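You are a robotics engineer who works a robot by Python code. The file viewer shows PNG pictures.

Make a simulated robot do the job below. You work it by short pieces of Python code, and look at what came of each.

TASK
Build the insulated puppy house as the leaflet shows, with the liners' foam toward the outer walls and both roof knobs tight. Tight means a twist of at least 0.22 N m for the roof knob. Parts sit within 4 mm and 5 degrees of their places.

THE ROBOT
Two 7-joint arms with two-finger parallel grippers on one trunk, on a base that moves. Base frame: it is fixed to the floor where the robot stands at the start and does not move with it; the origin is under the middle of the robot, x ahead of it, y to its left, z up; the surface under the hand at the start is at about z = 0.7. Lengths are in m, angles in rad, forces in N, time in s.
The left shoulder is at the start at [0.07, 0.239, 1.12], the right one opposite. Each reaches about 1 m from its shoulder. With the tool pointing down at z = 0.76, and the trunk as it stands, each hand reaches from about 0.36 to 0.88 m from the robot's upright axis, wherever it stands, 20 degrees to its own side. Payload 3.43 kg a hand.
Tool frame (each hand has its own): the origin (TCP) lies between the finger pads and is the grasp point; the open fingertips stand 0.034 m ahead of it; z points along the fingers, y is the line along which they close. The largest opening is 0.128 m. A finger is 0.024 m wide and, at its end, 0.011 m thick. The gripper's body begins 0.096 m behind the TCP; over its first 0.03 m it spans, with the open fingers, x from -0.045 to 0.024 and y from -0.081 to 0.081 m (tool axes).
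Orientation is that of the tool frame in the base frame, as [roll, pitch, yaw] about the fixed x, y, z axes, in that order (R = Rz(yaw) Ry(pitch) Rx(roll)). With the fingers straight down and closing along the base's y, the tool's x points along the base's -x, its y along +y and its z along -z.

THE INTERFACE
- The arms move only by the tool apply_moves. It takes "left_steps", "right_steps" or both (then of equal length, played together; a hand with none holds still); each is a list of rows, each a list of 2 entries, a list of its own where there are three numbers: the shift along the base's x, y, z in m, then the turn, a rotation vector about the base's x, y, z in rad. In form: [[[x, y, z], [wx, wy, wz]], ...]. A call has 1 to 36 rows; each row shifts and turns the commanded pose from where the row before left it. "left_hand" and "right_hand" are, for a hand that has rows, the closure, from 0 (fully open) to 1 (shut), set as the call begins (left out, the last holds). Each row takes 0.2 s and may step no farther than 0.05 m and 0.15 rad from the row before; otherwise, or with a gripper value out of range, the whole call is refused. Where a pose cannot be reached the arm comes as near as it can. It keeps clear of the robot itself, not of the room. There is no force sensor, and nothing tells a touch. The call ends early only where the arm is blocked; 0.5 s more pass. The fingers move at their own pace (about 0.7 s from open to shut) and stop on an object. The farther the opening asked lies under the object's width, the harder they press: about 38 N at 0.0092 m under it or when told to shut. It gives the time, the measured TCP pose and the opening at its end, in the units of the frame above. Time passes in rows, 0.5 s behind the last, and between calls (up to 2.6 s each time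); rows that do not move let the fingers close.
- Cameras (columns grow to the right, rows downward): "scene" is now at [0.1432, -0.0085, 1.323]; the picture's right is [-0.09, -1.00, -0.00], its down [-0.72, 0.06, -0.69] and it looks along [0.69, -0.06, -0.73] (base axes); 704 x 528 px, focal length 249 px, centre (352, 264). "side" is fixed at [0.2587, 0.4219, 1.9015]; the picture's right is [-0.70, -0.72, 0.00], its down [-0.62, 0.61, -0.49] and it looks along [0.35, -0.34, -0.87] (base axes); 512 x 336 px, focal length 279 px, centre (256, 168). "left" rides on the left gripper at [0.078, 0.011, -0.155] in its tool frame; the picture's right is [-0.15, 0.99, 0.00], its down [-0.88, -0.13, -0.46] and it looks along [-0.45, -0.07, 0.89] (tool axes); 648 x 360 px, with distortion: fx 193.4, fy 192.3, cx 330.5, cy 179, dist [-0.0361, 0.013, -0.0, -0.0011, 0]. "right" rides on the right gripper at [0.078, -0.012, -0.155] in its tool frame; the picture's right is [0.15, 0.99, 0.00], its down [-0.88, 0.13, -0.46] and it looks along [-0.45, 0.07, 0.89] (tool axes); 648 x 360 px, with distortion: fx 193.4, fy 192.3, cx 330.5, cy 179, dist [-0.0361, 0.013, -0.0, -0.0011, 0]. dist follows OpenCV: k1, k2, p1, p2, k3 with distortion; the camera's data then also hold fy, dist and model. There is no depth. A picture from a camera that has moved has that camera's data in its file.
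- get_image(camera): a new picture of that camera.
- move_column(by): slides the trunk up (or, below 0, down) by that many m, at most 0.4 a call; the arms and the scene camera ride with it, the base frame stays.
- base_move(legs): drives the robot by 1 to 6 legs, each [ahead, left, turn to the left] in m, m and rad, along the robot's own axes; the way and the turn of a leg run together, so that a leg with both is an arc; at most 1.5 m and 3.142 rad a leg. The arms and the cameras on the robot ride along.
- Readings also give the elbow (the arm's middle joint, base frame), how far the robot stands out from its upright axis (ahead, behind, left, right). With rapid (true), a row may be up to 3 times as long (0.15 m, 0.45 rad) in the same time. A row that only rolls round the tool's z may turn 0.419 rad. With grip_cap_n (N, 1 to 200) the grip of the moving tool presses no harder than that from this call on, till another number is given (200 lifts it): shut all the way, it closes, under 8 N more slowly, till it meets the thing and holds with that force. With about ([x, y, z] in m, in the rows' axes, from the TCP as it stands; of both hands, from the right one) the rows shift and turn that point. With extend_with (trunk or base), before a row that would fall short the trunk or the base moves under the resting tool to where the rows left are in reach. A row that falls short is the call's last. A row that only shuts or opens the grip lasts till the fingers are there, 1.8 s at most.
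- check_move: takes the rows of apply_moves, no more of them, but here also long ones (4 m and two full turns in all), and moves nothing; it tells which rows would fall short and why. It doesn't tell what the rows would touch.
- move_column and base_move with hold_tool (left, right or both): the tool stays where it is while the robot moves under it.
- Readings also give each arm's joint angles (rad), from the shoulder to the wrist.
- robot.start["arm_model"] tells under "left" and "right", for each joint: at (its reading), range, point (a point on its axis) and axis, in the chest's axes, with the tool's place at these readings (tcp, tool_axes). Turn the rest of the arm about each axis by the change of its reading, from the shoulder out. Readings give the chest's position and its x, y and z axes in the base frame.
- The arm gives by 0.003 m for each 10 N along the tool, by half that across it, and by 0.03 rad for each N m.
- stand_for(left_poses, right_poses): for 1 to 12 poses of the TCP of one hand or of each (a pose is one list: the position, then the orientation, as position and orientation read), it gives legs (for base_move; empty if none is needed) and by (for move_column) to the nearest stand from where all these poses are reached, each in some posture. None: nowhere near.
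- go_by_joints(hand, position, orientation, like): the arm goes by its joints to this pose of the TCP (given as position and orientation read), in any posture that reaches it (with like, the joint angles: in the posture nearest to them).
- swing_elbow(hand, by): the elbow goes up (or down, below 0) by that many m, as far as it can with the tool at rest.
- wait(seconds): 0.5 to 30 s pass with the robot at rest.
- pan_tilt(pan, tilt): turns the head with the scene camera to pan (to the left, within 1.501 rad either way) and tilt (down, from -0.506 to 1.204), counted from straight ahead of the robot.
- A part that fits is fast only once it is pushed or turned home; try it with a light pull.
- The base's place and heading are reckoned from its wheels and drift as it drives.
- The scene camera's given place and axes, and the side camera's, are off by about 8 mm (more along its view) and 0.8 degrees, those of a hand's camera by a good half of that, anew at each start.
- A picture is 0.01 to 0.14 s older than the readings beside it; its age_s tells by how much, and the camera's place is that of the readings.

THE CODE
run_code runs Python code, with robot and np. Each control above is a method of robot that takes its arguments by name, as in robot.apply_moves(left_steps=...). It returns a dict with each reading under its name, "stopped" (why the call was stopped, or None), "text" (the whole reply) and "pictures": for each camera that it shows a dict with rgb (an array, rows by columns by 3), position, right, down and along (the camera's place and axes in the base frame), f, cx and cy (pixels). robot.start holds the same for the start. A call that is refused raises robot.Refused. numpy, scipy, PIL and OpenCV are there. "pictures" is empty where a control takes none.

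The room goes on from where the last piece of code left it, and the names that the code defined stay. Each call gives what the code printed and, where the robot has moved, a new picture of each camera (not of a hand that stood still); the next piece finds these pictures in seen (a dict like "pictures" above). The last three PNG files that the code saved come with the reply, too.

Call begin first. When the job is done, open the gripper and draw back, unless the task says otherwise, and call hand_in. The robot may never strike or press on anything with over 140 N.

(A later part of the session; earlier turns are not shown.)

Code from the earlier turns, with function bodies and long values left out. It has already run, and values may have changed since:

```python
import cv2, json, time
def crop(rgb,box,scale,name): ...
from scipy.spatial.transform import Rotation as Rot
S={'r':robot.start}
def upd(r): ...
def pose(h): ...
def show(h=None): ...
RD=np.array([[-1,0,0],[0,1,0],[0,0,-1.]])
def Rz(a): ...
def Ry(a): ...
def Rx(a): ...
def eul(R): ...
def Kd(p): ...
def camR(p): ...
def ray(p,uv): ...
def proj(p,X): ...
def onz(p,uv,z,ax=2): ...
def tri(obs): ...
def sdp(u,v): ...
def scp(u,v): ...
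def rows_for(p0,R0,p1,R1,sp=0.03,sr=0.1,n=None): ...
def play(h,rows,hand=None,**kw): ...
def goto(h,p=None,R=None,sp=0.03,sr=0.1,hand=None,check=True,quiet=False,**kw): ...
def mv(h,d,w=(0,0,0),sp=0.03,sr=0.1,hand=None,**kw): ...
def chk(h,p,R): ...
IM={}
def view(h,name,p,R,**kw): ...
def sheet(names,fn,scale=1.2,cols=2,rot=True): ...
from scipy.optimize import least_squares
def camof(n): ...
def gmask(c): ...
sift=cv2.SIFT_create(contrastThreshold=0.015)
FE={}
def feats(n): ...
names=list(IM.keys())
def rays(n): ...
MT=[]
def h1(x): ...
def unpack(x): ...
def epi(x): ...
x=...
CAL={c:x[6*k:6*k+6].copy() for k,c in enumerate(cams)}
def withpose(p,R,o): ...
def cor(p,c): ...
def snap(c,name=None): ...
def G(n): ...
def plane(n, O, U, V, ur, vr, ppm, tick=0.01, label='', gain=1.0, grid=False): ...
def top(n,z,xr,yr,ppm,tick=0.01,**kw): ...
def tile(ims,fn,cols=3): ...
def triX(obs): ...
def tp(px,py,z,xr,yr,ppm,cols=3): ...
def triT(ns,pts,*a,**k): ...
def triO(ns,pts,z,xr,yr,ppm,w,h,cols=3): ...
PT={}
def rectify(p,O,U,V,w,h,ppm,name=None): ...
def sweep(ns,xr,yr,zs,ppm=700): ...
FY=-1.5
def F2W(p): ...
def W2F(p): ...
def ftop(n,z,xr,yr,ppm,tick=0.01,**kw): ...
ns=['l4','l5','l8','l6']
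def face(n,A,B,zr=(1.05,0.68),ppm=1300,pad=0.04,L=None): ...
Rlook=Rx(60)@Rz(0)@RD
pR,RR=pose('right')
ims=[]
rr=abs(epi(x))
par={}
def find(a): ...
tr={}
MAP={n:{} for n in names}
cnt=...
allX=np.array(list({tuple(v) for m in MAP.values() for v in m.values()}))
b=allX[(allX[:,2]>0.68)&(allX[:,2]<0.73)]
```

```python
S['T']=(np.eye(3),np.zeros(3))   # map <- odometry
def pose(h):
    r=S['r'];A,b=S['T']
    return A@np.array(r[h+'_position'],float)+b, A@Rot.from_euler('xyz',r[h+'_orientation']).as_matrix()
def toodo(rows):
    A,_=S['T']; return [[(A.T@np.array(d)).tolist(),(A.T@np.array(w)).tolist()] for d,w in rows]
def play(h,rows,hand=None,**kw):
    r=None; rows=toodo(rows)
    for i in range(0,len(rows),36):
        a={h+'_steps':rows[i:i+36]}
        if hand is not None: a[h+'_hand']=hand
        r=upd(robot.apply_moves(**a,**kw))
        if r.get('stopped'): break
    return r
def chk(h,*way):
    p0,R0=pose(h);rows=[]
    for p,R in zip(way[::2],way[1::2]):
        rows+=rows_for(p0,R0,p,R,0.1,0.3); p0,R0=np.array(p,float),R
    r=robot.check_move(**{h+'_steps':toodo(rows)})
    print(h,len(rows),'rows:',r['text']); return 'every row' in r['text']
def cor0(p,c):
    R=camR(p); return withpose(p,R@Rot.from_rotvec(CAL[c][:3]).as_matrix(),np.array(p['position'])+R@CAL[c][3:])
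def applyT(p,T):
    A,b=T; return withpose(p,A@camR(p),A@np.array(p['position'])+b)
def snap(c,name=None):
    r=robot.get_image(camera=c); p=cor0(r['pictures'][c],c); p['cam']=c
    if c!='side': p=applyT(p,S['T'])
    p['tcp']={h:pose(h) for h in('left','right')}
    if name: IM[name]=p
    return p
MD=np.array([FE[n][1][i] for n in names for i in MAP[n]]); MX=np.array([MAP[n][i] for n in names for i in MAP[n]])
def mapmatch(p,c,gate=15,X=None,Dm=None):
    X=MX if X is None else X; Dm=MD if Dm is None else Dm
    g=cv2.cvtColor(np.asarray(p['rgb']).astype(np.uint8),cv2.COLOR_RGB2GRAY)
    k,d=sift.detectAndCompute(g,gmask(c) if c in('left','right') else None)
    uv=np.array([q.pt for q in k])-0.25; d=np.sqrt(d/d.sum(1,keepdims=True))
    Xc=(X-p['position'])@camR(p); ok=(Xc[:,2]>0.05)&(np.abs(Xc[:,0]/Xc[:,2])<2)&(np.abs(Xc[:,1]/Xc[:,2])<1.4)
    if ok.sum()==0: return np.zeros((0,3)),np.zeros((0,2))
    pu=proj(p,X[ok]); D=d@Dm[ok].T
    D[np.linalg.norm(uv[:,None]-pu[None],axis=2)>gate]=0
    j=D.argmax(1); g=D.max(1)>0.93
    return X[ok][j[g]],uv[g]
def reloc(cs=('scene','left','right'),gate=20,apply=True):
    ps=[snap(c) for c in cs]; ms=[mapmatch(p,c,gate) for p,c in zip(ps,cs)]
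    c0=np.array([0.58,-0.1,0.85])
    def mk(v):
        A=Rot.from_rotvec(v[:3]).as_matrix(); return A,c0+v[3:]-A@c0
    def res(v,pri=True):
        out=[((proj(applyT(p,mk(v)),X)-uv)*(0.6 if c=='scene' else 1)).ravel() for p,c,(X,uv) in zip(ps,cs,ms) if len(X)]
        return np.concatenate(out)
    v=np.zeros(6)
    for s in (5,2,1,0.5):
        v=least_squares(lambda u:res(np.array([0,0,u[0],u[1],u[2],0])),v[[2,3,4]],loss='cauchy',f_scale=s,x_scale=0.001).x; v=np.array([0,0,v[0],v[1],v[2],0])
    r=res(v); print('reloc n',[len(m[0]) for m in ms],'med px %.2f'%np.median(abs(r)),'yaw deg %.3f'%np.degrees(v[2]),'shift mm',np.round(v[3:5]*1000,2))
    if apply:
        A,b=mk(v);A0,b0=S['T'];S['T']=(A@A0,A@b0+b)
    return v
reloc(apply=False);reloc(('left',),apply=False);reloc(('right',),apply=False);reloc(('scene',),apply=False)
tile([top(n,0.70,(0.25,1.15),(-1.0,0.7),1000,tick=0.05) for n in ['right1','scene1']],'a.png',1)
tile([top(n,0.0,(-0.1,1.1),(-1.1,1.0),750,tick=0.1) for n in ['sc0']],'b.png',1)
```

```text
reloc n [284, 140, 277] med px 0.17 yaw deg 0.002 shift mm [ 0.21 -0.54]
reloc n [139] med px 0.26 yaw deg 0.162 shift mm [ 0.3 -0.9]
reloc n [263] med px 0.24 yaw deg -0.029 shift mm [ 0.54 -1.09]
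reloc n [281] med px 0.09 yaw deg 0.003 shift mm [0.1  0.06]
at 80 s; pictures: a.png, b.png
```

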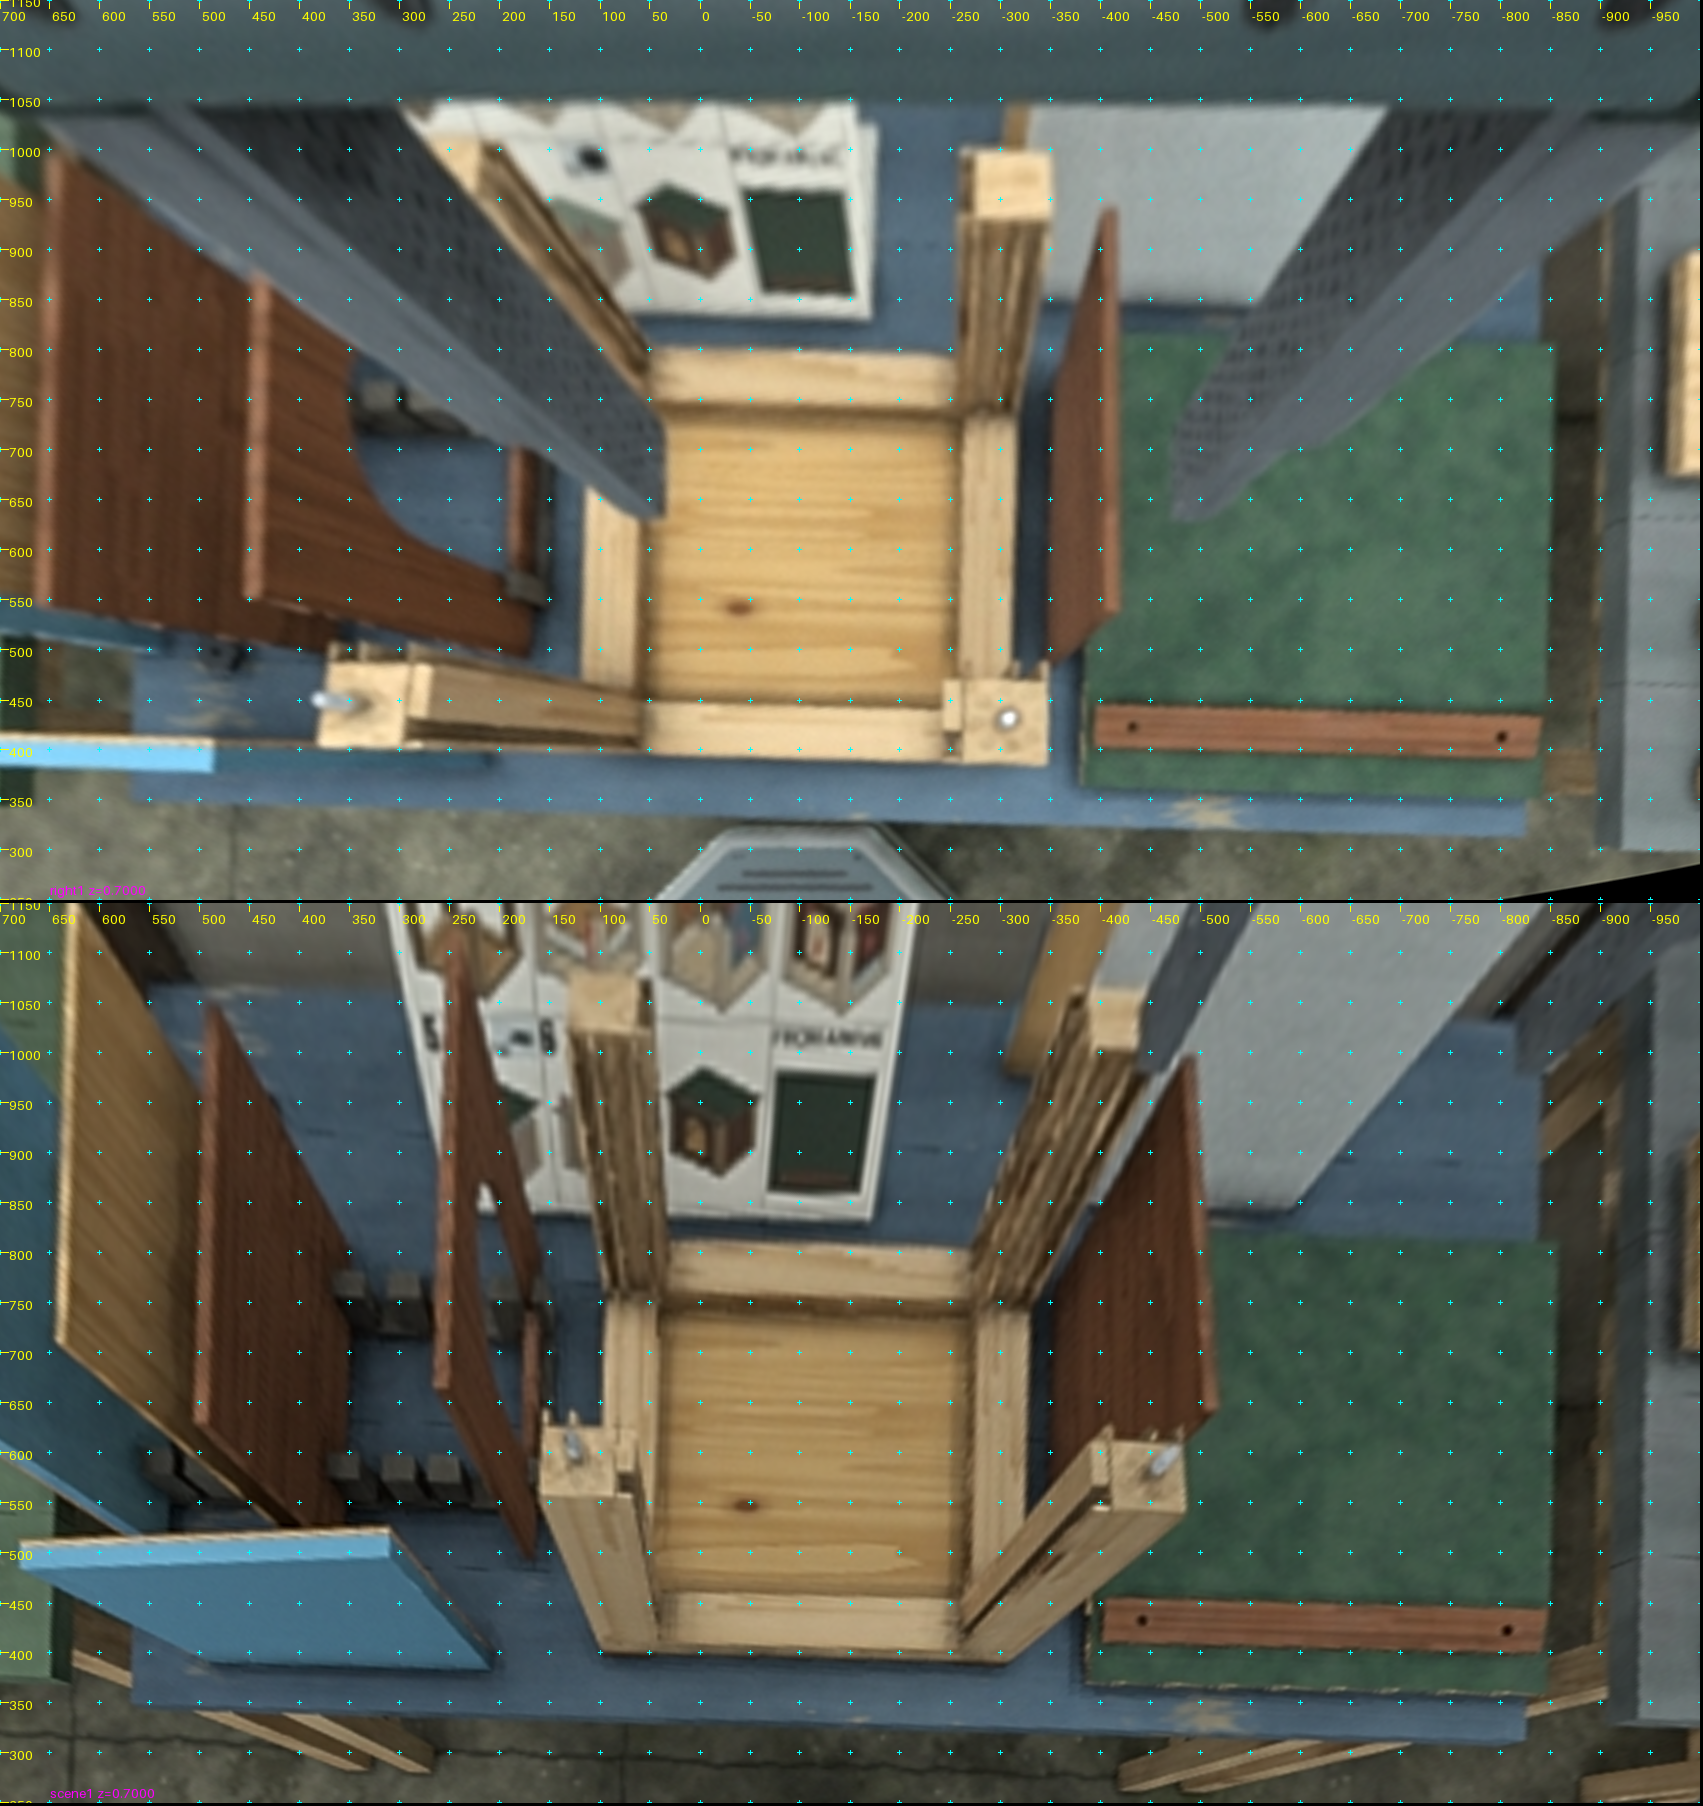

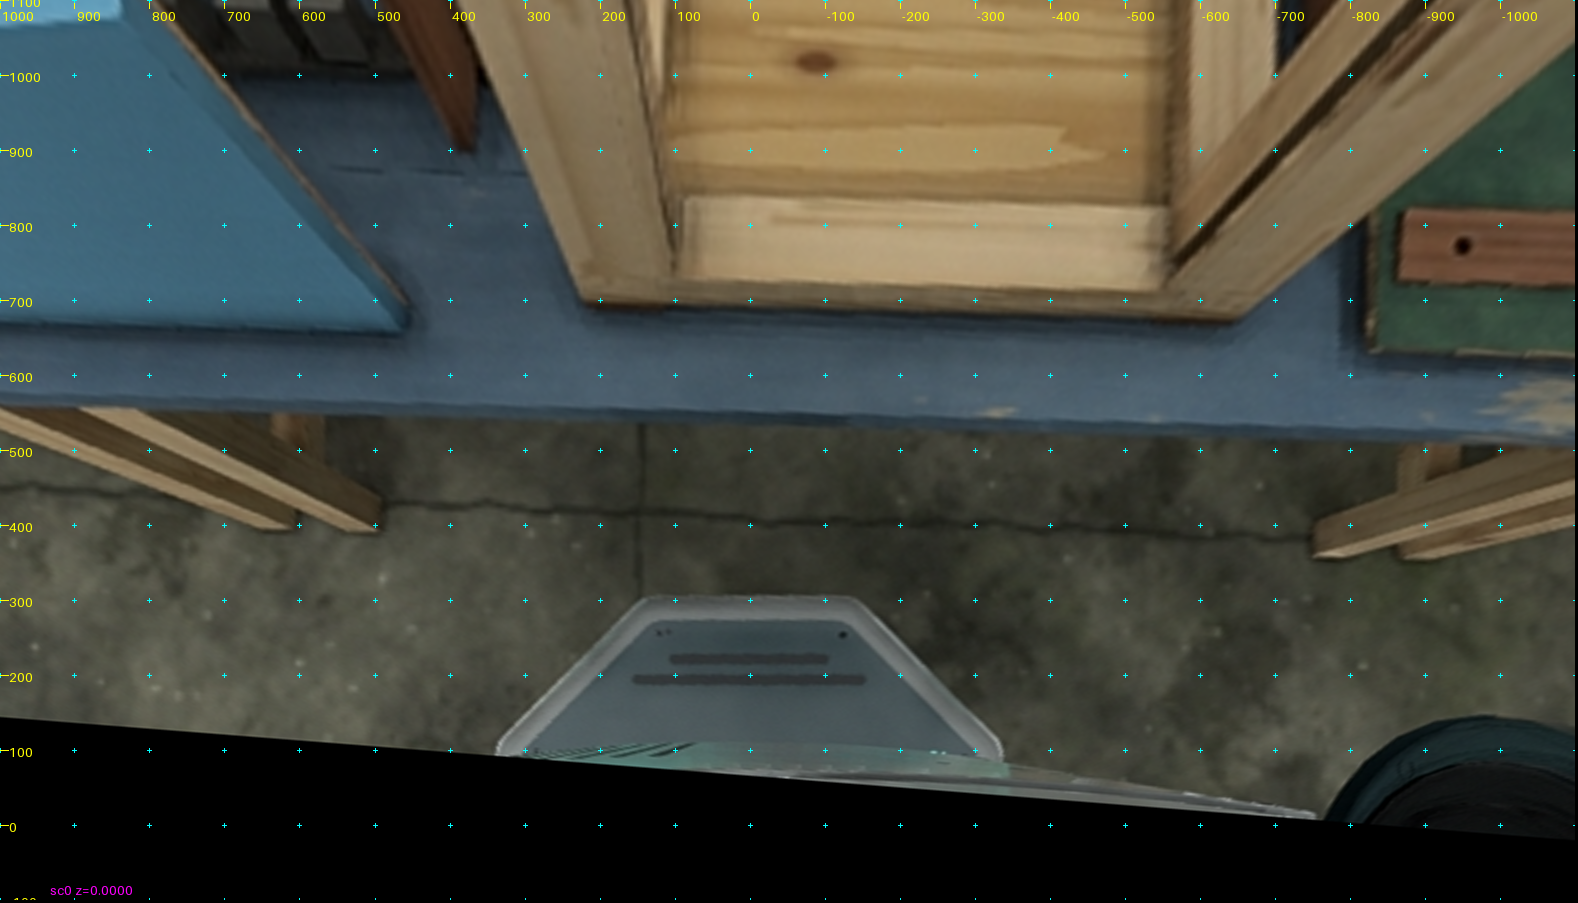

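```python
def Rzy(z,y):
    z=np.array(z,float);z/=np.linalg.norm(z);y=np.array(y,float);y-=z*(y@z);y/=np.linalg.norm(y)
    return np.stack([np.cross(y,z),y,z],1)
def ins(th,xf,zf,sgn,L=0.282,t=0.02):
    # far bottom edge at frame (xf,0,zf); TCP at near edge, mid thickness
    c,s=np.cos(np.radians(th)),np.sin(np.radians(th))
    u=np.array([c,0,-s]);n=np.array([s,0,c])
    return F2W(np.array([xf,0,zf])-L*u+n*t/2),Rz(FY)@Rzy(u,sgn*n)
def standfor(**kw):
    A,b=S['T']
    a={h+'_poses':[list(A.T@(np.array(p)-b))+eul(A.T@R) for p,R in v] for h,v in kw.items()}
    r=robot.stand_for(**a); print(r['text']); return r
for sgn in (1,-1):
    W=[ins(45,0.09,1.08,sgn),ins(45,0.09,0.75,sgn),ins(25,0.133,0.722,sgn),ins(10,0.138,0.721,sgn)]
    print(W[0][0],W[-1][0])
    for h in ('left','right'):
        print(h,sgn); standfor(**{h:W})
        chk(h,*[a for w in W for a in w])
standfor(right=[([0.858,-0.45,0.985],Rz(-90)@RD),([0.858,-0.45,1.35],Rz(-90)@RD)]);
standfor(right=[([0.985,-0.44,0.945],Rz(-90)@RD),([0.985,-0.44,1.3],Rz(-90)@RD)]);
```

```text
[ 0.4803 -0.1051  1.2865] [ 0.4447 -0.1042  0.7798]
left 1
legs: []
by: -0.1
left 11 rows: every row is in reach
right 1
legs: [[0.0, -0.075, 0.0]]
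by: 0.0
right 13 rows: right hand would fall short: row 5, 6, 7, 8, 9, 10, 11, 12, 13 (row 5: joint 4 at its end (1 is at the shoulder); short by 0.003 m and 0.035 rad; another posture of the arm reaches the last pose; with extend_with the robot looks for a place from which the rows are in reach)
[ 0.4803 -0.1051  1.2865] [ 0.4447 -0.1042  0.7798]
left -1
legs: [[0.0, -0.15, 0.0]]
by: 0.0
left 18 rows: left hand would fall short: row 10, 11, 12, 13, 14, 15, 16, 17, 18 (row 10: joint 6, 7 at its end (1 is at the shoulder); short by 0.017 m and 0.157 rad; the last pose is in reach with the trunk moved by -0.05 m; with extend_with the robot looks for a place from which the rows are in reach)
right -1
legs: []
by: -0.1
right 13 rows: right hand would fall short: row 6, 7, 8, 9, 10, 11, 12, 13 (row 6: joint 4 at its end (1 is at the shoulder); short by 0.014 m and 0.14 rad; another posture of the arm reaches the last pose; with extend_with the robot looks for a place from which the rows are in reach)
legs: [[0.225, -0.15, 0.0]]
by: 0.0
legs: [[0.3, -0.075, 0.0], [0.0, 0.0, 0.262]]
by: 0.0
at 80 s; pictures: scene, side
```

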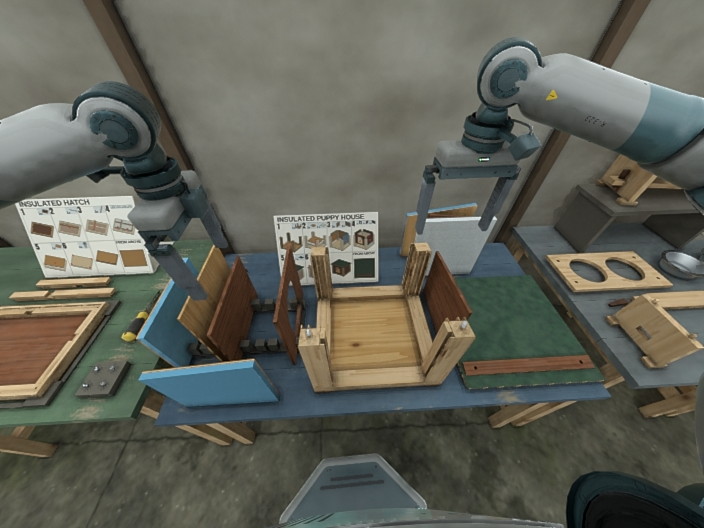

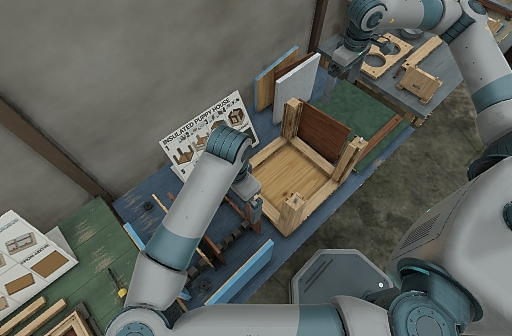

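```python
p=snap('left','lrobot')
tile([plane('lrobot',[0,0.0,0],[1,0,0],[0,0,1],(-0.3,0.6),(1.5,0),700,0.1),plane('r9',[0,0.0,0],[1,0,0],[0,0,1],(-0.3,0.6),(1.5,0),700,0.1)],'a.png',2)
AM=robot.start['arm_model']
def fk(h,q,full=False):
    m=AM[h];R=np.eye(3);t=np.zeros(3);pts=[];axs=[]
    for i in range(7):
        a=np.array(m['axis'][i]);a=a/np.linalg.norm(a);p=np.array(m['point'][i])
        pts.append(R@p+t);axs.append(R@a)
        Q=Rot.from_rotvec(a*(q[i]-m['at'][i])).as_matrix()
        t=R@(p-Q@p)+t;R=R@Q
    P_=R@np.array(m['tcp'])+t;RT=R@np.array(m['tool_axes']).T
    return (P_,RT,np.array(pts),np.array(axs)) if full else (P_,RT)
def chest():
    r=S['r'];A,b=S['T'];return A@np.array(r['chest position'])+b,A@np.array(r['chest axes']).T
def basepose():
    A,b=S['T'];x_,y_,th=S['r']['robot x, y, heading'];p=A@np.array([x_,y_,0])+b
    return np.array([p[0],p[1],np.degrees(th+np.arctan2(A[1,0],A[0,0]))])
def ch(bx,by,hd,z): return np.array([bx,by,z])+Rz(hd)@[0.006,0,0],Rz(hd)
def iktrack(h,q,way,C=None,verbose=True):
    c,Rc=C or chest(); q=np.array(q,float); rg=np.array(AM[h]['range']);mid=rg.mean(1);half=(rg[:,1]-rg[:,0])/2
    out=[]
    for p,R in way:
        pt=Rc.T@(np.array(p)-c);Rt=Rc.T@R
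        p0,R0=fk(h,q);w=Rot.from_matrix(Rt@R0.T).as_rotvec();n=max(1,int(max(np.linalg.norm(pt-p0)/0.03,np.linalg.norm(w)/0.1)));worst=0
        for k in range(1,n+1):
            pk=p0+(pt-p0)*k/n;Rk=Rot.from_rotvec(w*k/n).as_matrix()@R0
            for it in range(12):
                P_,RT,pts,axs=fk(h,q,True)
                e=np.r_[pk-P_,0.3*Rot.from_matrix(Rk@RT.T).as_rotvec()]
                if np.linalg.norm(e)<2e-4: break
                J=np.vstack([np.cross(axs,P_-pts).T,0.3*axs.T]); W=np.ones(7)
                for _ in range(3):
                    Jw=J*W;dq=W*(Jw.T@np.linalg.solve(Jw@Jw.T+1e-4*np.eye(6),e))
                    bad=((q+dq>rg[:,1])|(q+dq<rg[:,0]))&(W>0.05)
                    if not bad.any():break
                    W[bad]=0.03
                q=np.clip(q+dq,rg[:,0],rg[:,1])
            worst=max(worst,np.linalg.norm(e))
        P_,RT,pts,axs=fk(h,q,True); out.append((q.copy(),worst))
        if verbose: print(h,np.round(p,3),'err %.3f'%worst,'q',np.round(q,2),'elbow',np.round(Rc@pts[3]+c,2),'wrist',np.round(Rc@pts[5]+c,2))
    return out
def qnow(h): return S['r'][h+'_joint angles']
for h in('left','right'):
    c,Rc=chest();P_,RT=fk(h,qnow(h));print(Rc@P_+c,pose(h)[0],Rot.from_matrix(Rc@RT@pose(h)[1].T).as_rotvec(degrees=True))
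for b in [(0.15,-0.2,0,1.40),(0.12,-0.3,25,1.4),(0.16,-0.3,35,1.40)]:
    print(b)
    iktrack('right',qnow('right'),[([0.6,-0.45,1.2],RD),([0.858,-0.45,1.1],Rz(-90)@RD),([0.858,-0.45,0.985],Rz(-90)@RD),([0.858,-0.45,1.1],Rz(-90)@RD),([0.7,-0.6,1.35],Rz(-90)@RD),([0.985,-0.44,1.05],Rz(-90)@RD),([0.985,-0.44,0.945],Rz(-90)@RD),([0.985,-0.44,1.27],Rz(-90)@RD)],ch(*b))
```

```text
[0.4959 0.2508 1.2218] [0.5002 0.2483 1.2198] [ 0.0375 -0.2583  0.0594]
[ 0.5443 -0.2473  1.2511] [ 0.5472 -0.2482  1.2465] [-0.021  -0.3897  0.0202]
(0.15, -0.2, 0, 1.4)
right [ 0.6  -0.45  1.2 ] err 0.000 q [ 1.53  0.95 -1.41  2.3  -1.5   1.68 -1.79] elbow [ 0.5  -0.77  1.4 ] wrist [ 0.6  -0.45  1.44]
right [ 0.858 -0.45   1.1  ] err 0.000 q [ 1.41  0.6  -1.47  1.35 -1.7   1.55 -0.83] elbow [ 0.59 -0.65  1.35] wrist [ 0.86 -0.45  1.34]
right [ 0.858 -0.45   0.985] err 0.000 q [ 1.26  0.56 -1.52  1.24 -1.78  1.39 -0.87] elbow [ 0.58 -0.64  1.29] wrist [ 0.86 -0.45  1.22]
right [ 0.858 -0.45   1.1  ] err 0.000 q [ 1.41  0.6  -1.47  1.35 -1.7   1.55 -0.83] elbow [ 0.59 -0.65  1.35] wrist [ 0.86 -0.45  1.34]
right [ 0.7  -0.6   1.35] err 0.000 q [ 1.75  1.05 -1.31  1.78 -1.38  1.96 -0.79] elbow [ 0.46 -0.79  1.45] wrist [ 0.7  -0.6   1.59]
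right [ 0.985 -0.44   1.05 ] err 0.005 q [ 1.41  0.04 -1.46  0.08 -1.69  1.42 -1.52] elbow [ 0.65 -0.42  1.34] wrist [ 0.98 -0.44  1.29]
right [ 0.985 -0.44   0.945] err 0.022 q [ 1.27  0.08 -1.47  0.19 -1.7   1.26 -1.46] elbow [ 0.63 -0.44  1.28] wrist [ 0.96 -0.44  1.19]
right [ 0.985 -0.44   1.27 ] err 0.003 q [ 1.7   0.05 -1.47  0.12 -1.67  1.71 -1.51] elbow [ 0.65 -0.43  1.46] wrist [ 0.98 -0.44  1.51]
(0.12, -0.3, 25, 1.4)
right [ 0.6  -0.45  1.2 ] err 0.000 q [ 1.54  1.28 -1.4   2.49 -1.46  1.66 -1.5 ] elbow [ 0.59 -0.79  1.4 ] wrist [ 0.6  -0.45  1.44]
right [ 0.858 -0.45   1.1  ] err 0.000 q [ 1.39  1.07 -1.49  1.62 -1.66  1.5  -0.58] elbow [ 0.65 -0.71  1.36] wrist [ 0.86 -0.45  1.34]
right [ 0.858 -0.45   0.985] err 0.000 q [ 1.22  1.01 -1.54  1.53 -1.74  1.3  -0.6 ] elbow [ 0.65 -0.7   1.32] wrist [ 0.86 -0.45  1.22]
right [ 0.858 -0.45   1.1  ] err 0.000 q [ 1.39  1.07 -1.49  1.62 -1.66  1.5  -0.58] elbow [ 0.65 -0.71  1.36] wrist [ 0.86 -0.45  1.34]
right [ 0.7  -0.6   1.35] err 0.000 q [ 2.12  1.48 -1.61  2.02 -1.29  2.   -0.53] elbow [ 0.52 -0.84  1.44] wrist [ 0.7  -0.6   1.59]
right [ 0.985 -0.44   1.05 ] err 0.000 q [ 1.5   0.77 -1.82  0.96 -1.44  1.3  -0.96] elbow [ 0.7  -0.6   1.37] wrist [ 0.98 -0.44  1.29]
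right [ 0.985 -0.44   0.945] err 0.000 q [ 1.33  0.68 -1.81  0.76 -1.41  1.17 -1.06] elbow [ 0.7  -0.56  1.31] wrist [ 0.98 -0.44  1.18]
right [ 0.985 -0.44   1.27 ] err 0.000 q [ 1.82  0.78 -1.79  0.97 -1.4   1.64 -0.96] elbow [ 0.69 -0.6   1.48] wrist [ 0.99 -0.44  1.51]
(0.16, -0.3, 35, 1.4)
right [ 0.6  -0.45  1.2 ] err 0.056 q [ 1.45  1.57 -1.3   2.51 -1.37  1.65 -1.5 ] elbow [ 0.63 -0.79  1.41] wrist [ 0.66 -0.45  1.44]
right [ 0.858 -0.45   1.1  ] err 0.000 q [ 1.3   1.39 -1.44  1.89 -1.66  1.46 -0.46] elbow [ 0.68 -0.73  1.38] wrist [ 0.86 -0.45  1.34]
right [ 0.858 -0.45   0.985] err 0.000 q [ 1.13  1.32 -1.54  1.79 -1.77  1.21 -0.46] elbow [ 0.69 -0.72  1.34] wrist [ 0.86 -0.45  1.22]
right [ 0.858 -0.45   1.1  ] err 0.000 q [ 1.3   1.39 -1.44  1.89 -1.66  1.46 -0.46] elbow [ 0.68 -0.73  1.38] wrist [ 0.86 -0.45  1.34]
right [ 0.7  -0.6   1.35] err 0.000 q [ 1.4   1.84 -0.85  2.19 -1.18  1.99 -0.52] elbow [ 0.52 -0.85  1.44] wrist [ 0.7  -0.6   1.59]
right [ 0.985 -0.44   1.05 ] err 0.000 q [ 1.12  1.15 -1.22  1.35 -1.73  1.48 -0.78] elbow [ 0.73 -0.66  1.32] wrist [ 0.99 -0.44  1.29]
right [ 0.985 -0.44   0.945] err 0.000 q [ 0.99  1.07 -1.26  1.22 -1.76  1.29 -0.83] elbow [ 0.73 -0.63  1.28] wrist [ 0.99 -0.44  1.18]
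right [ 0.985 -0.44   1.27 ] err 0.000 q [ 1.48  1.14 -1.13  1.36 -1.69  1.91 -0.77] elbow [ 0.74 -0.65  1.4 ] wrist [ 0.99 -0.44  1.51]
at 80 s; pictures: a.png
```

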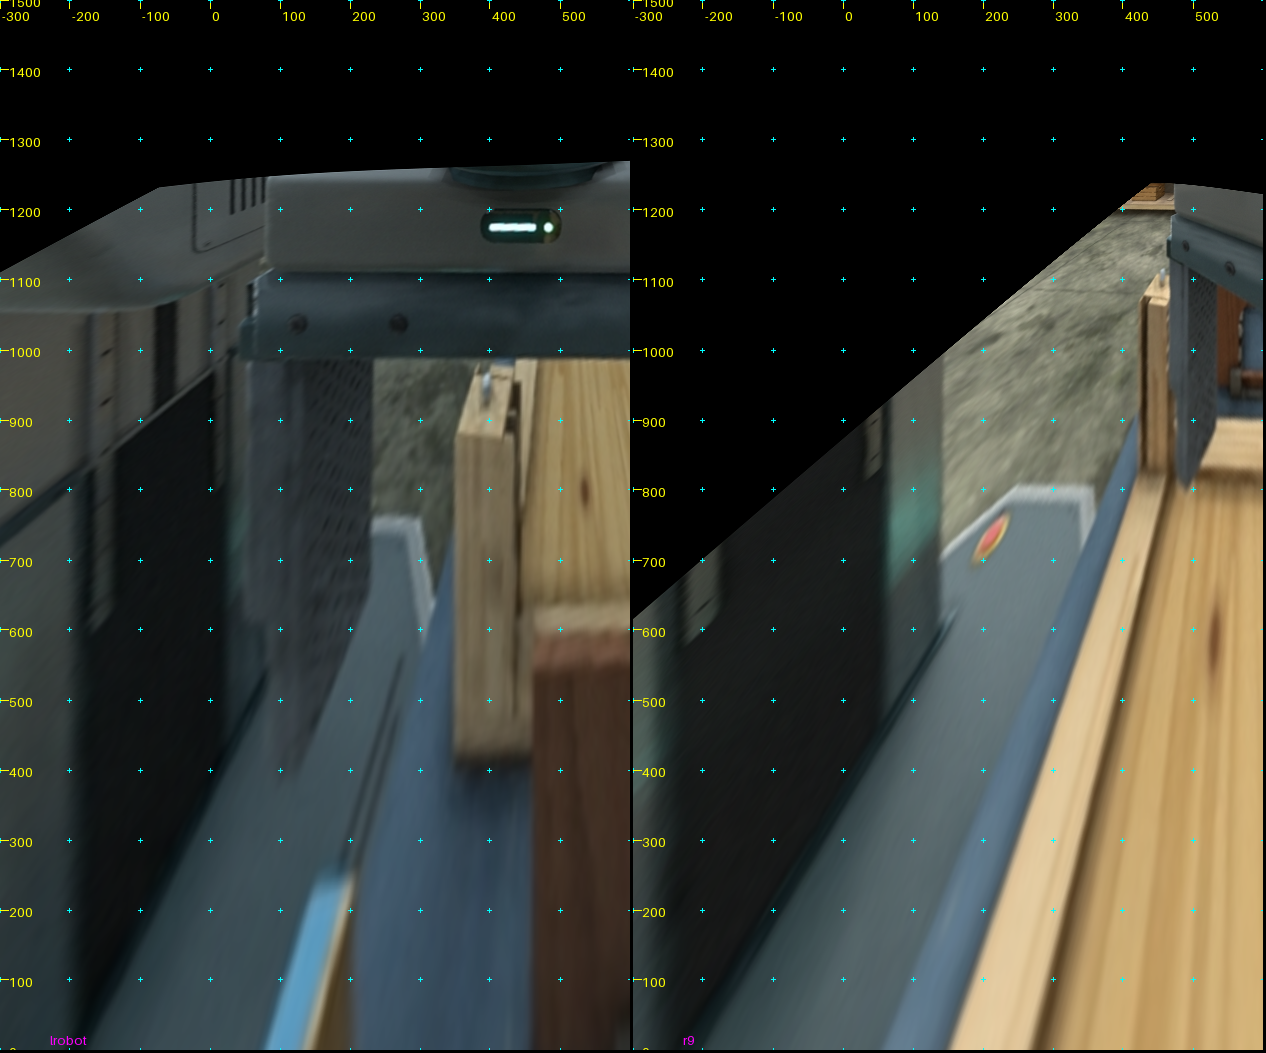

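```python
def hov(c,h,sgn,d=0.141):
    z=np.array([1,1 if h=='right' else -1,0])/np.sqrt(2)
    return np.array(c)-d*z,Rzy(z,[0,0,sgn])
for b in [(-0.12,-0.1,0,1.37)]:
    C_=ch(*b); c=[0.52,-0.10,1.25]
    for sgn in(1,-1):
        print('sgn',sgn)
        iktrack('right',qnow('right'),[([0.5,-0.45,1.35],Rz(-90)@RD),([0.45,-0.3,1.35],Ry(-45)@Rz(-90)@RD) if sgn==1 else ([0.45,-0.3,1.35],Rx(45)@Rz(0)@RD),hov(c,'right',sgn),ins(45,0.09,1.08,sgn),ins(45,0.09,0.75,sgn),ins(25,0.133,0.722,sgn),ins(10,0.138,0.721,sgn)],C_)
        iktrack('left',qnow('left'),[([0.45,0.2,1.3],Rz(-90)@RD),([0.45,0.1,1.3],Ry(-45)@Rz(-90)@RD) if sgn==1 else ([0.45,0.1,1.3],Rx(-45)@RD),hov(c,'left',sgn),ins(45,0.09,1.08,sgn),ins(45,0.09,0.75,sgn),ins(25,0.133,0.722,sgn),ins(10,0.138,0.721,sgn)],C_)
```

```text
sgn 1
right [ 0.5  -0.45  1.35] err 0.000 q [ 1.85  0.84 -1.43  1.53 -1.38  1.93 -0.83] elbow [ 0.25 -0.64  1.46] wrist [ 0.5  -0.45  1.59]
right [ 0.45 -0.3   1.35] err 0.000 q [ 1.85  0.83 -1.41  2.35 -1.96  1.65 -0.09] elbow [ 0.25 -0.63  1.46] wrist [ 0.28 -0.3   1.52]
right [ 0.42 -0.2   1.25] err 0.031 q [ 0.49  0.85 -0.68  2.47 -2.83  0.6  -0.86] elbow [ 0.11 -0.65  1.12] wrist [ 0.25 -0.37  1.25]
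right [ 0.48  -0.105  1.286] err 0.011 q [ 1.53  0.27 -1.28  2.11 -2.27  1.97  0.03] elbow [ 0.37 -0.42  1.37] wrist [ 0.31 -0.1   1.45]
right [ 0.48  -0.105  0.956] err 0.000 q [ 1.16  0.29 -1.81  1.92 -2.83  1.57  0.25] elbow [ 0.33 -0.43  1.2 ] wrist [ 0.31 -0.1   1.12]
right [ 0.464 -0.105  0.85 ] err 0.020 q [ 1.29 -0.13 -2.57  1.65 -2.86  1.6   1.05] elbow [ 0.35 -0.26  1.23] wrist [ 0.25 -0.08  0.96]
right [ 0.445 -0.104  0.78 ] err 0.086 q [ 1.04 -0.22 -2.57  1.33 -2.86  1.73  1.08] elbow [ 0.3  -0.23  1.14] wrist [ 0.22 -0.03  0.87]
left [0.45 0.2  1.3 ] err 0.000 q [ 1.69  0.86 -1.28  1.81  1.75 -1.92 -0.58] elbow [0.25 0.45 1.42] wrist [0.45 0.2  1.54]
left [0.45 0.1  1.3 ] err 0.000 q [ 1.65  0.82 -1.32  2.4   1.04 -1.71 -0.09] elbow [0.26 0.43 1.4 ] wrist [0.28 0.1  1.47]
left [ 0.42 -0.    1.25] err 0.029 q [ 0.85  1.01 -1.16  2.47 -0.17 -0.58 -0.26] elbow [0.15 0.49 1.21] wrist [0.25 0.17 1.25]
left [ 0.48  -0.105  1.286] err 0.009 q [ 1.51  0.25 -1.26  2.1   0.85 -1.95 -0.03] elbow [0.37 0.22 1.36] wrist [ 0.31 -0.1   1.45]
left [ 0.48  -0.105  0.956] err 0.000 q [ 1.07  0.3  -1.69  1.91  0.25 -1.56  0.1 ] elbow [0.32 0.23 1.17] wrist [ 0.31 -0.1   1.12]
left [ 0.464 -0.105  0.85 ] err 0.000 q [ 0.85  0.24 -1.91  1.66 -0.35 -1.51  0.35] elbow [0.26 0.21 1.09] wrist [ 0.25 -0.1   0.95]
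left [ 0.445 -0.104  0.78 ] err 0.000 q [ 0.69  0.13 -2.01  1.29 -0.7  -1.52  0.6 ] elbow [0.21 0.17 1.03] wrist [ 0.21 -0.1   0.82]
sgn -1
right [ 0.5  -0.45  1.35] err 0.000 q [ 1.85  0.84 -1.43  1.53 -1.38  1.93 -0.83] elbow [ 0.25 -0.64  1.46] wrist [ 0.5  -0.45  1.59]
right [ 0.45 -0.3   1.35] err 0.000 q [ 1.49  0.94 -1.05  1.79 -1.02  1.41 -2.22] elbow [ 0.23 -0.67  1.37] wrist [ 0.45 -0.47  1.52]
right [ 0.42 -0.2   1.25] err 0.137 q [ 1.69  1.01 -1.8   2.51 -2.86  0.75 -3.  ] elbow [ 0.21 -0.68  1.4 ] wrist [ 0.26 -0.35  1.35]
right [ 0.48  -0.105  1.286] err 0.001 q [ 1.97  0.29 -1.77  2.11 -2.04  1.53 -2.82] elbow [ 0.34 -0.43  1.53] wrist [ 0.31 -0.1   1.45]
right [ 0.48  -0.105  0.956] err 0.000 q [ 1.44  0.17 -2.16  1.92 -2.67  1.43 -2.55] elbow [ 0.37 -0.38  1.3 ] wrist [ 0.31 -0.1   1.12]
right [ 0.464 -0.105  0.85 ] err 0.020 q [ 1.29 -0.13 -2.57  1.65 -2.86  1.6  -2.1 ] elbow [ 0.35 -0.26  1.23] wrist [ 0.25 -0.08  0.96]
right [ 0.445 -0.104  0.78 ] err 0.086 q [ 1.04 -0.22 -2.57  1.33 -2.86  1.73 -2.06] elbow [ 0.3  -0.23  1.14] wrist [ 0.22 -0.03  0.87]
left [0.45 0.2  1.3 ] err 0.000 q [ 1.69  0.86 -1.28  1.81  1.75 -1.92 -0.58] elbow [0.25 0.45 1.42] wrist [0.45 0.2  1.54]
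left [0.45 0.1  1.3 ] err 0.000 q [ 1.53  1.   -1.25  1.83  2.15 -1.26  0.83] elbow [0.21 0.48 1.37] wrist [0.45 0.27 1.47]
left [ 0.42 -0.    1.25] err 0.000 q [ 0.59  0.91 -0.82  2.47  0.15 -0.58  2.47] elbow [0.13 0.46 1.15] wrist [0.25 0.17 1.25]
left [ 0.48  -0.105  1.286] err 0.009 q [ 1.42  0.23 -1.16  2.1   0.77 -2.01  3.  ] elbow [0.37 0.21 1.32] wrist [ 0.32 -0.1   1.45]
left [ 0.48  -0.105  0.956] err 0.000 q [ 0.86  0.3  -1.44  1.91  0.12 -1.61  3.  ] elbow [0.27 0.23 1.1 ] wrist [ 0.31 -0.1   1.12]
left [ 0.464 -0.105  0.85 ] err 0.000 q [ 0.4   0.25 -1.27  1.66 -0.66 -1.24  3.  ] elbow [0.13 0.21 0.99] wrist [ 0.25 -0.1   0.95]
left [ 0.445 -0.104  0.78 ] err 0.034 q [-0.07 -0.05 -0.6   1.42 -1.44 -0.57  3.  ] elbow [-0.05  0.1   0.94] wrist [ 0.22 -0.09  0.85]
at 80 s; pictures: none, as the robot has not moved
```

```python
goto('left',[0.48,0.40,1.28],Rz(-60)@RD,sp=0.045,sr=0.14)
goto('right',[0.55,-0.40,1.30],RD,sp=0.045,sr=0.14)
def gbj(h,p,R,like=None):
    A,b=S['T'];kw={} if like is None else dict(like=list(map(float,like)))
    try:
        r=upd(robot.go_by_joints(hand=h,position=list(A.T@(np.array(p)-b)),orientation=eul(A.T@R),**kw)); show(h); return r
    except robot.Refused as e: print('refused',e)
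q=np.array(qnow('right'));like=q.copy();like[4]+=np.pi;like[5]*=-1;like[6]+=np.pi
print(like)
gbj('right',[0.55,-0.40,1.30],RD,like)
```

```text
left at [0.4788 0.3986 1.2819] err mm [-1.2 -1.4  1.9] deg [-0.05 -0.26 -0.02] w 0.128 q [1.646, 1.194, -1.23, 2.059, 1.791, -1.913, -0.141]
right at [ 0.5524 -0.4012  1.3044] err mm [ 2.4 -1.2  4.4] deg [ 0.38 -0.11  0.09] w 0.1281 q [1.84, 1.07, -1.457, 1.794, -1.358, 1.873, -2.379]
[ 1.84    1.07   -1.457   1.794   1.7836 -1.873   0.7626]
right [0.5508, -0.4007, 1.3008] [-3.141, -0.001, -3.141] w 0.1281 q [1.782, 1.075, -1.401, 1.815, 1.759, -1.885, 0.778] elb [0.2965, -0.6005, 1.426]
t 92.8 base [-0.0009, -0.0021, -0.002] chest [0.0041, -0.0003, 1.3733]
at 93 s; pictures: scene, right, left, side
```

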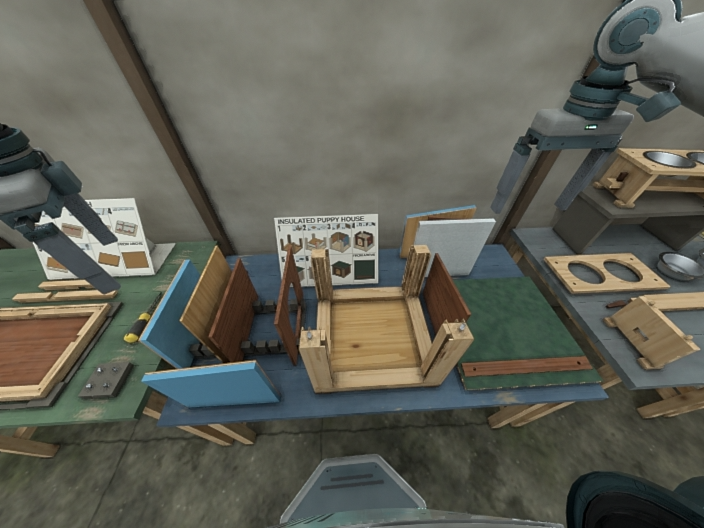

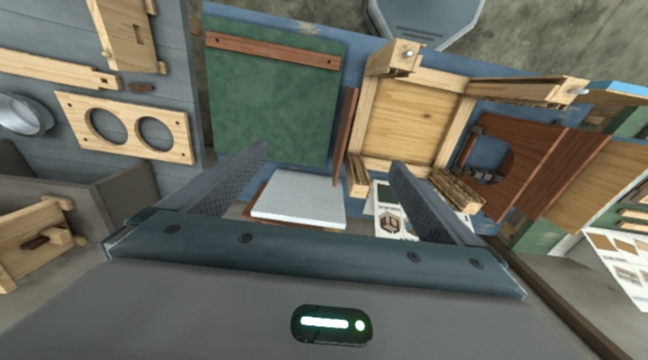

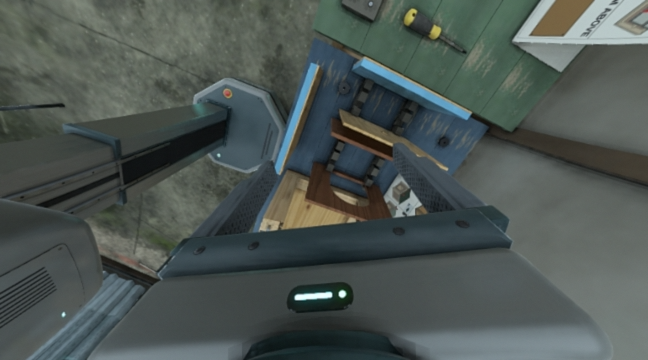

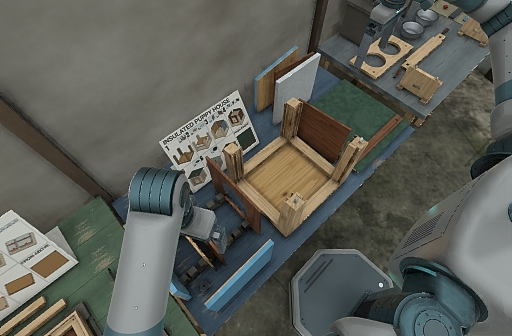

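```python
reloc(('right',),apply=False)
def drive(bx,by,hd=0,**kw):
    b=basepose(); d=Rz(-b[2])@np.array([bx-b[0],by-b[1],0]); dth=np.radians(hd-b[2])
    legs=[]
    if np.linalg.norm(d)>0.004: legs.append([float(d[0]),float(d[1]),0.0])
    if abs(dth)>0.02: legs.append([0.0,0.0,float(dth)])
    r=upd(robot.base_move(legs=legs,**kw)); upd(robot.wait(seconds=0.6)); print('base',basepose()); return r
drive(0.15,-0.2)
reloc(); reloc(apply=False); print(basepose())
goto('right',[0.858,-0.45,1.12],Rz(88.5)@RD,sp=0.04,sr=0.12,hand=0.6)
reloc(('right',),apply=False)
p=snap('right','rf1')
tile([top('rf1',1.0,(0.78,1.06),(-0.68,-0.24),3000,tick=0.02)],'a.png',1)
```

```text
reloc n [233] med px 0.45 yaw deg -0.070 shift mm [1.68 6.74]
base [ 0.1532 -0.2048 -0.1719]
reloc n [255, 87, 142] med px 0.22 yaw deg 0.087 shift mm [-4.4  4.8]
reloc n [259, 84, 148] med px 0.23 yaw deg -0.007 shift mm [-0.07 -0.04]
[ 0.149  -0.2006 -0.085 ]
right at [ 0.8577 -0.448   1.1194] err mm [-0.3  2.  -0.6] deg [ 0.17 -0.1  -0.03] w 0.0508 q [1.497, 0.614, -1.492, 1.398, 1.504, -1.592, -0.766]
reloc n [21] med px 0.64 yaw deg -0.357 shift mm [ 4.87 -0.83]
at 99 s; pictures: scene, right, left, side, a.png
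```

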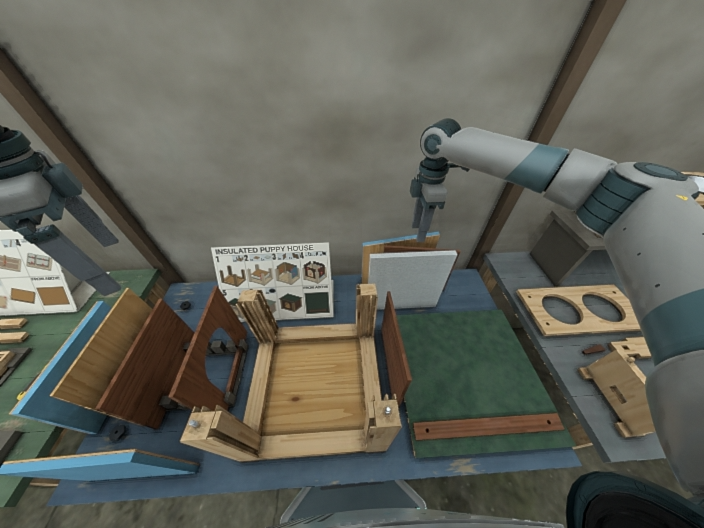

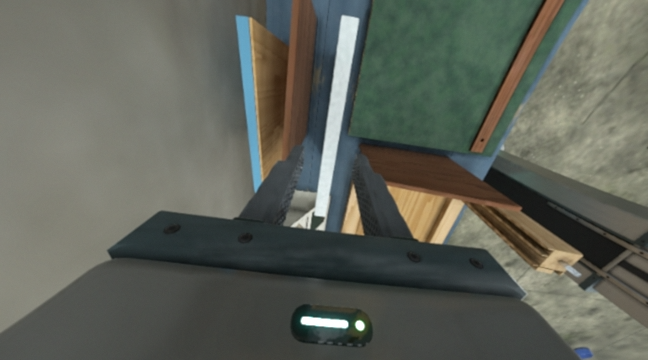

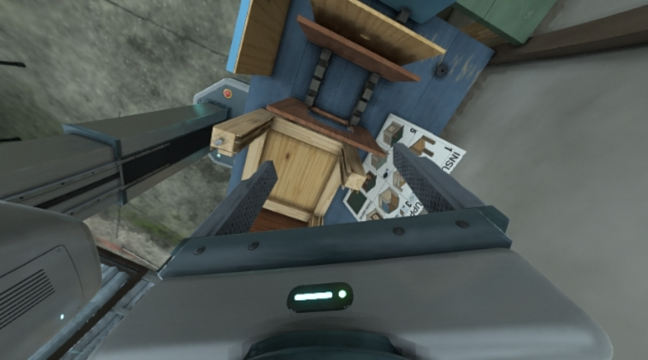

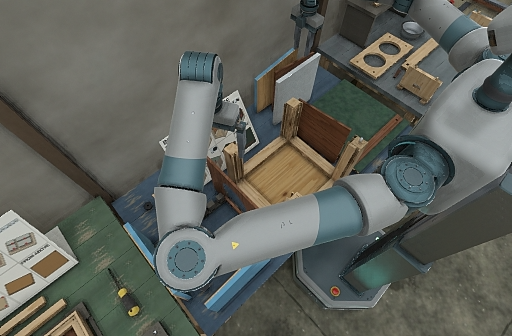

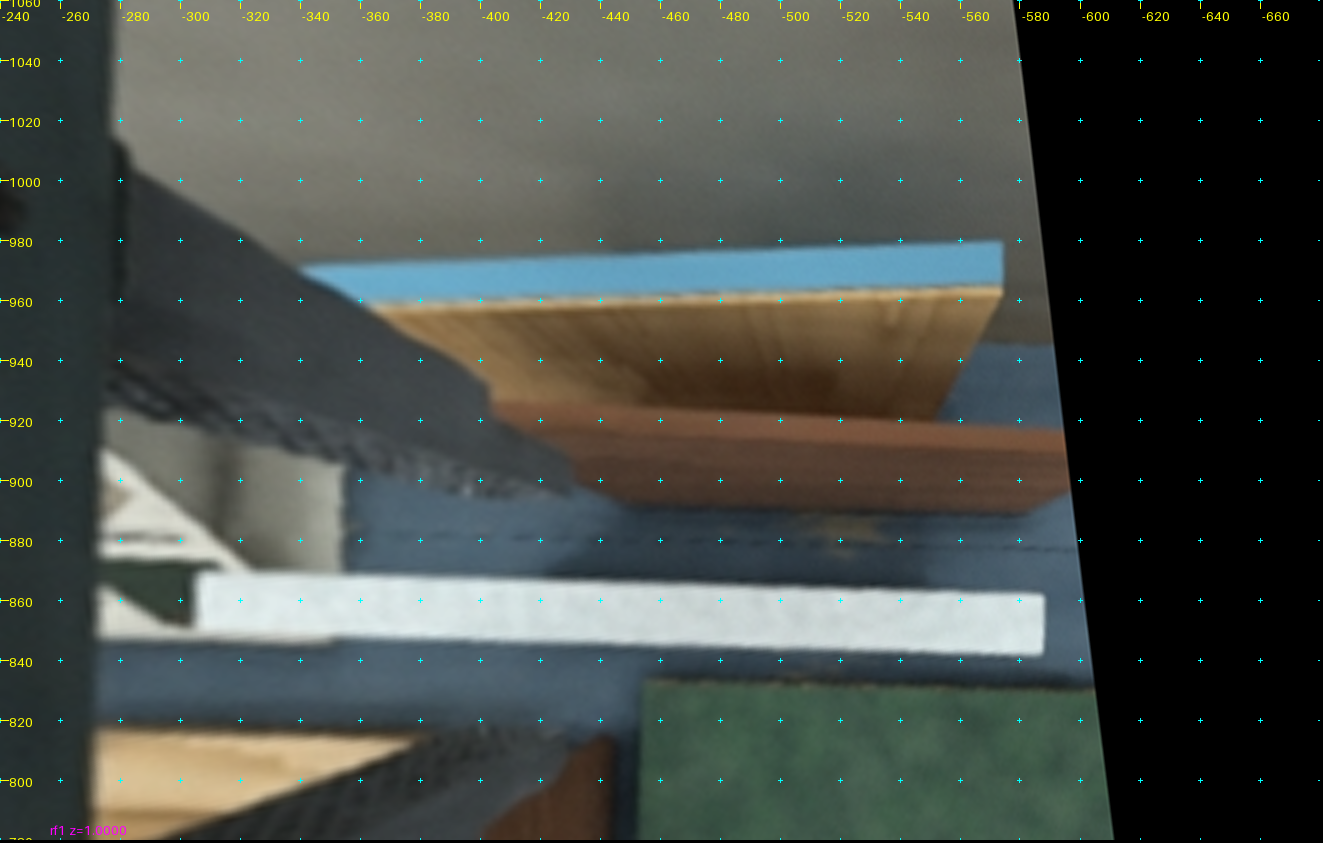

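```python
def settle(t=0.5): return upd(robot.wait(seconds=t))
def fine(h,p,R,tol=0.0006,n=2,**kw):
    goto(h,p,R,quiet=True,**kw); settle()
    for i in range(n):
        p1,R1=pose(h)
        if np.linalg.norm(p1-p)<tol and Rot.from_matrix(R1@R.T).magnitude()<0.003: break
        if np.linalg.norm(p1-p)>0.008: print('large error, no correction'); break
        goto(h,p,R,quiet=True); settle()
    p1,R1=pose(h)
    print(h,'at',p1,'err mm',np.round((p1-p)*1000,1),'deg',np.round(Rot.from_matrix(R1@R.T).as_rotvec(degrees=True),2),'w',S['r'][h+'_grip_width'],'q',qnow(h))
def snap(c,name=None):
    r=robot.get_image(camera=c); p=cor0(r['pictures'][c],c); p['cam']=c; p['raw']={k:v for k,v in r['pictures'][c].items() if k!='rgb'}
    if c!='side': p=applyT(p,S['T'])
    p['tcp']={h:pose(h) for h in('left','right')}; p['q']={h:qnow(h) for h in('left','right')}; p['chest']=chest(); p['T']=S['T']
    if name: IM[name]=p
    return p
Rg=Rz(88.5)@RD
fine('right',np.array([0.8567,-0.447,1.05]),Rg)
snap('right','rf2')
tile([top('rf2',1.0,(0.80,0.92),(-0.62,-0.28),4000,tick=0.01)],'a.png',1)
```

```text
right at [ 0.857  -0.4468  1.0502] err mm [0.3 0.2 0.2] deg [ 0.22 -0.21 -0.14] w 0.0508 q [1.417, 0.609, -1.52, 1.384, 1.45, -1.503, -0.771]
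at 104 s; pictures: scene, right, side, a.png
```

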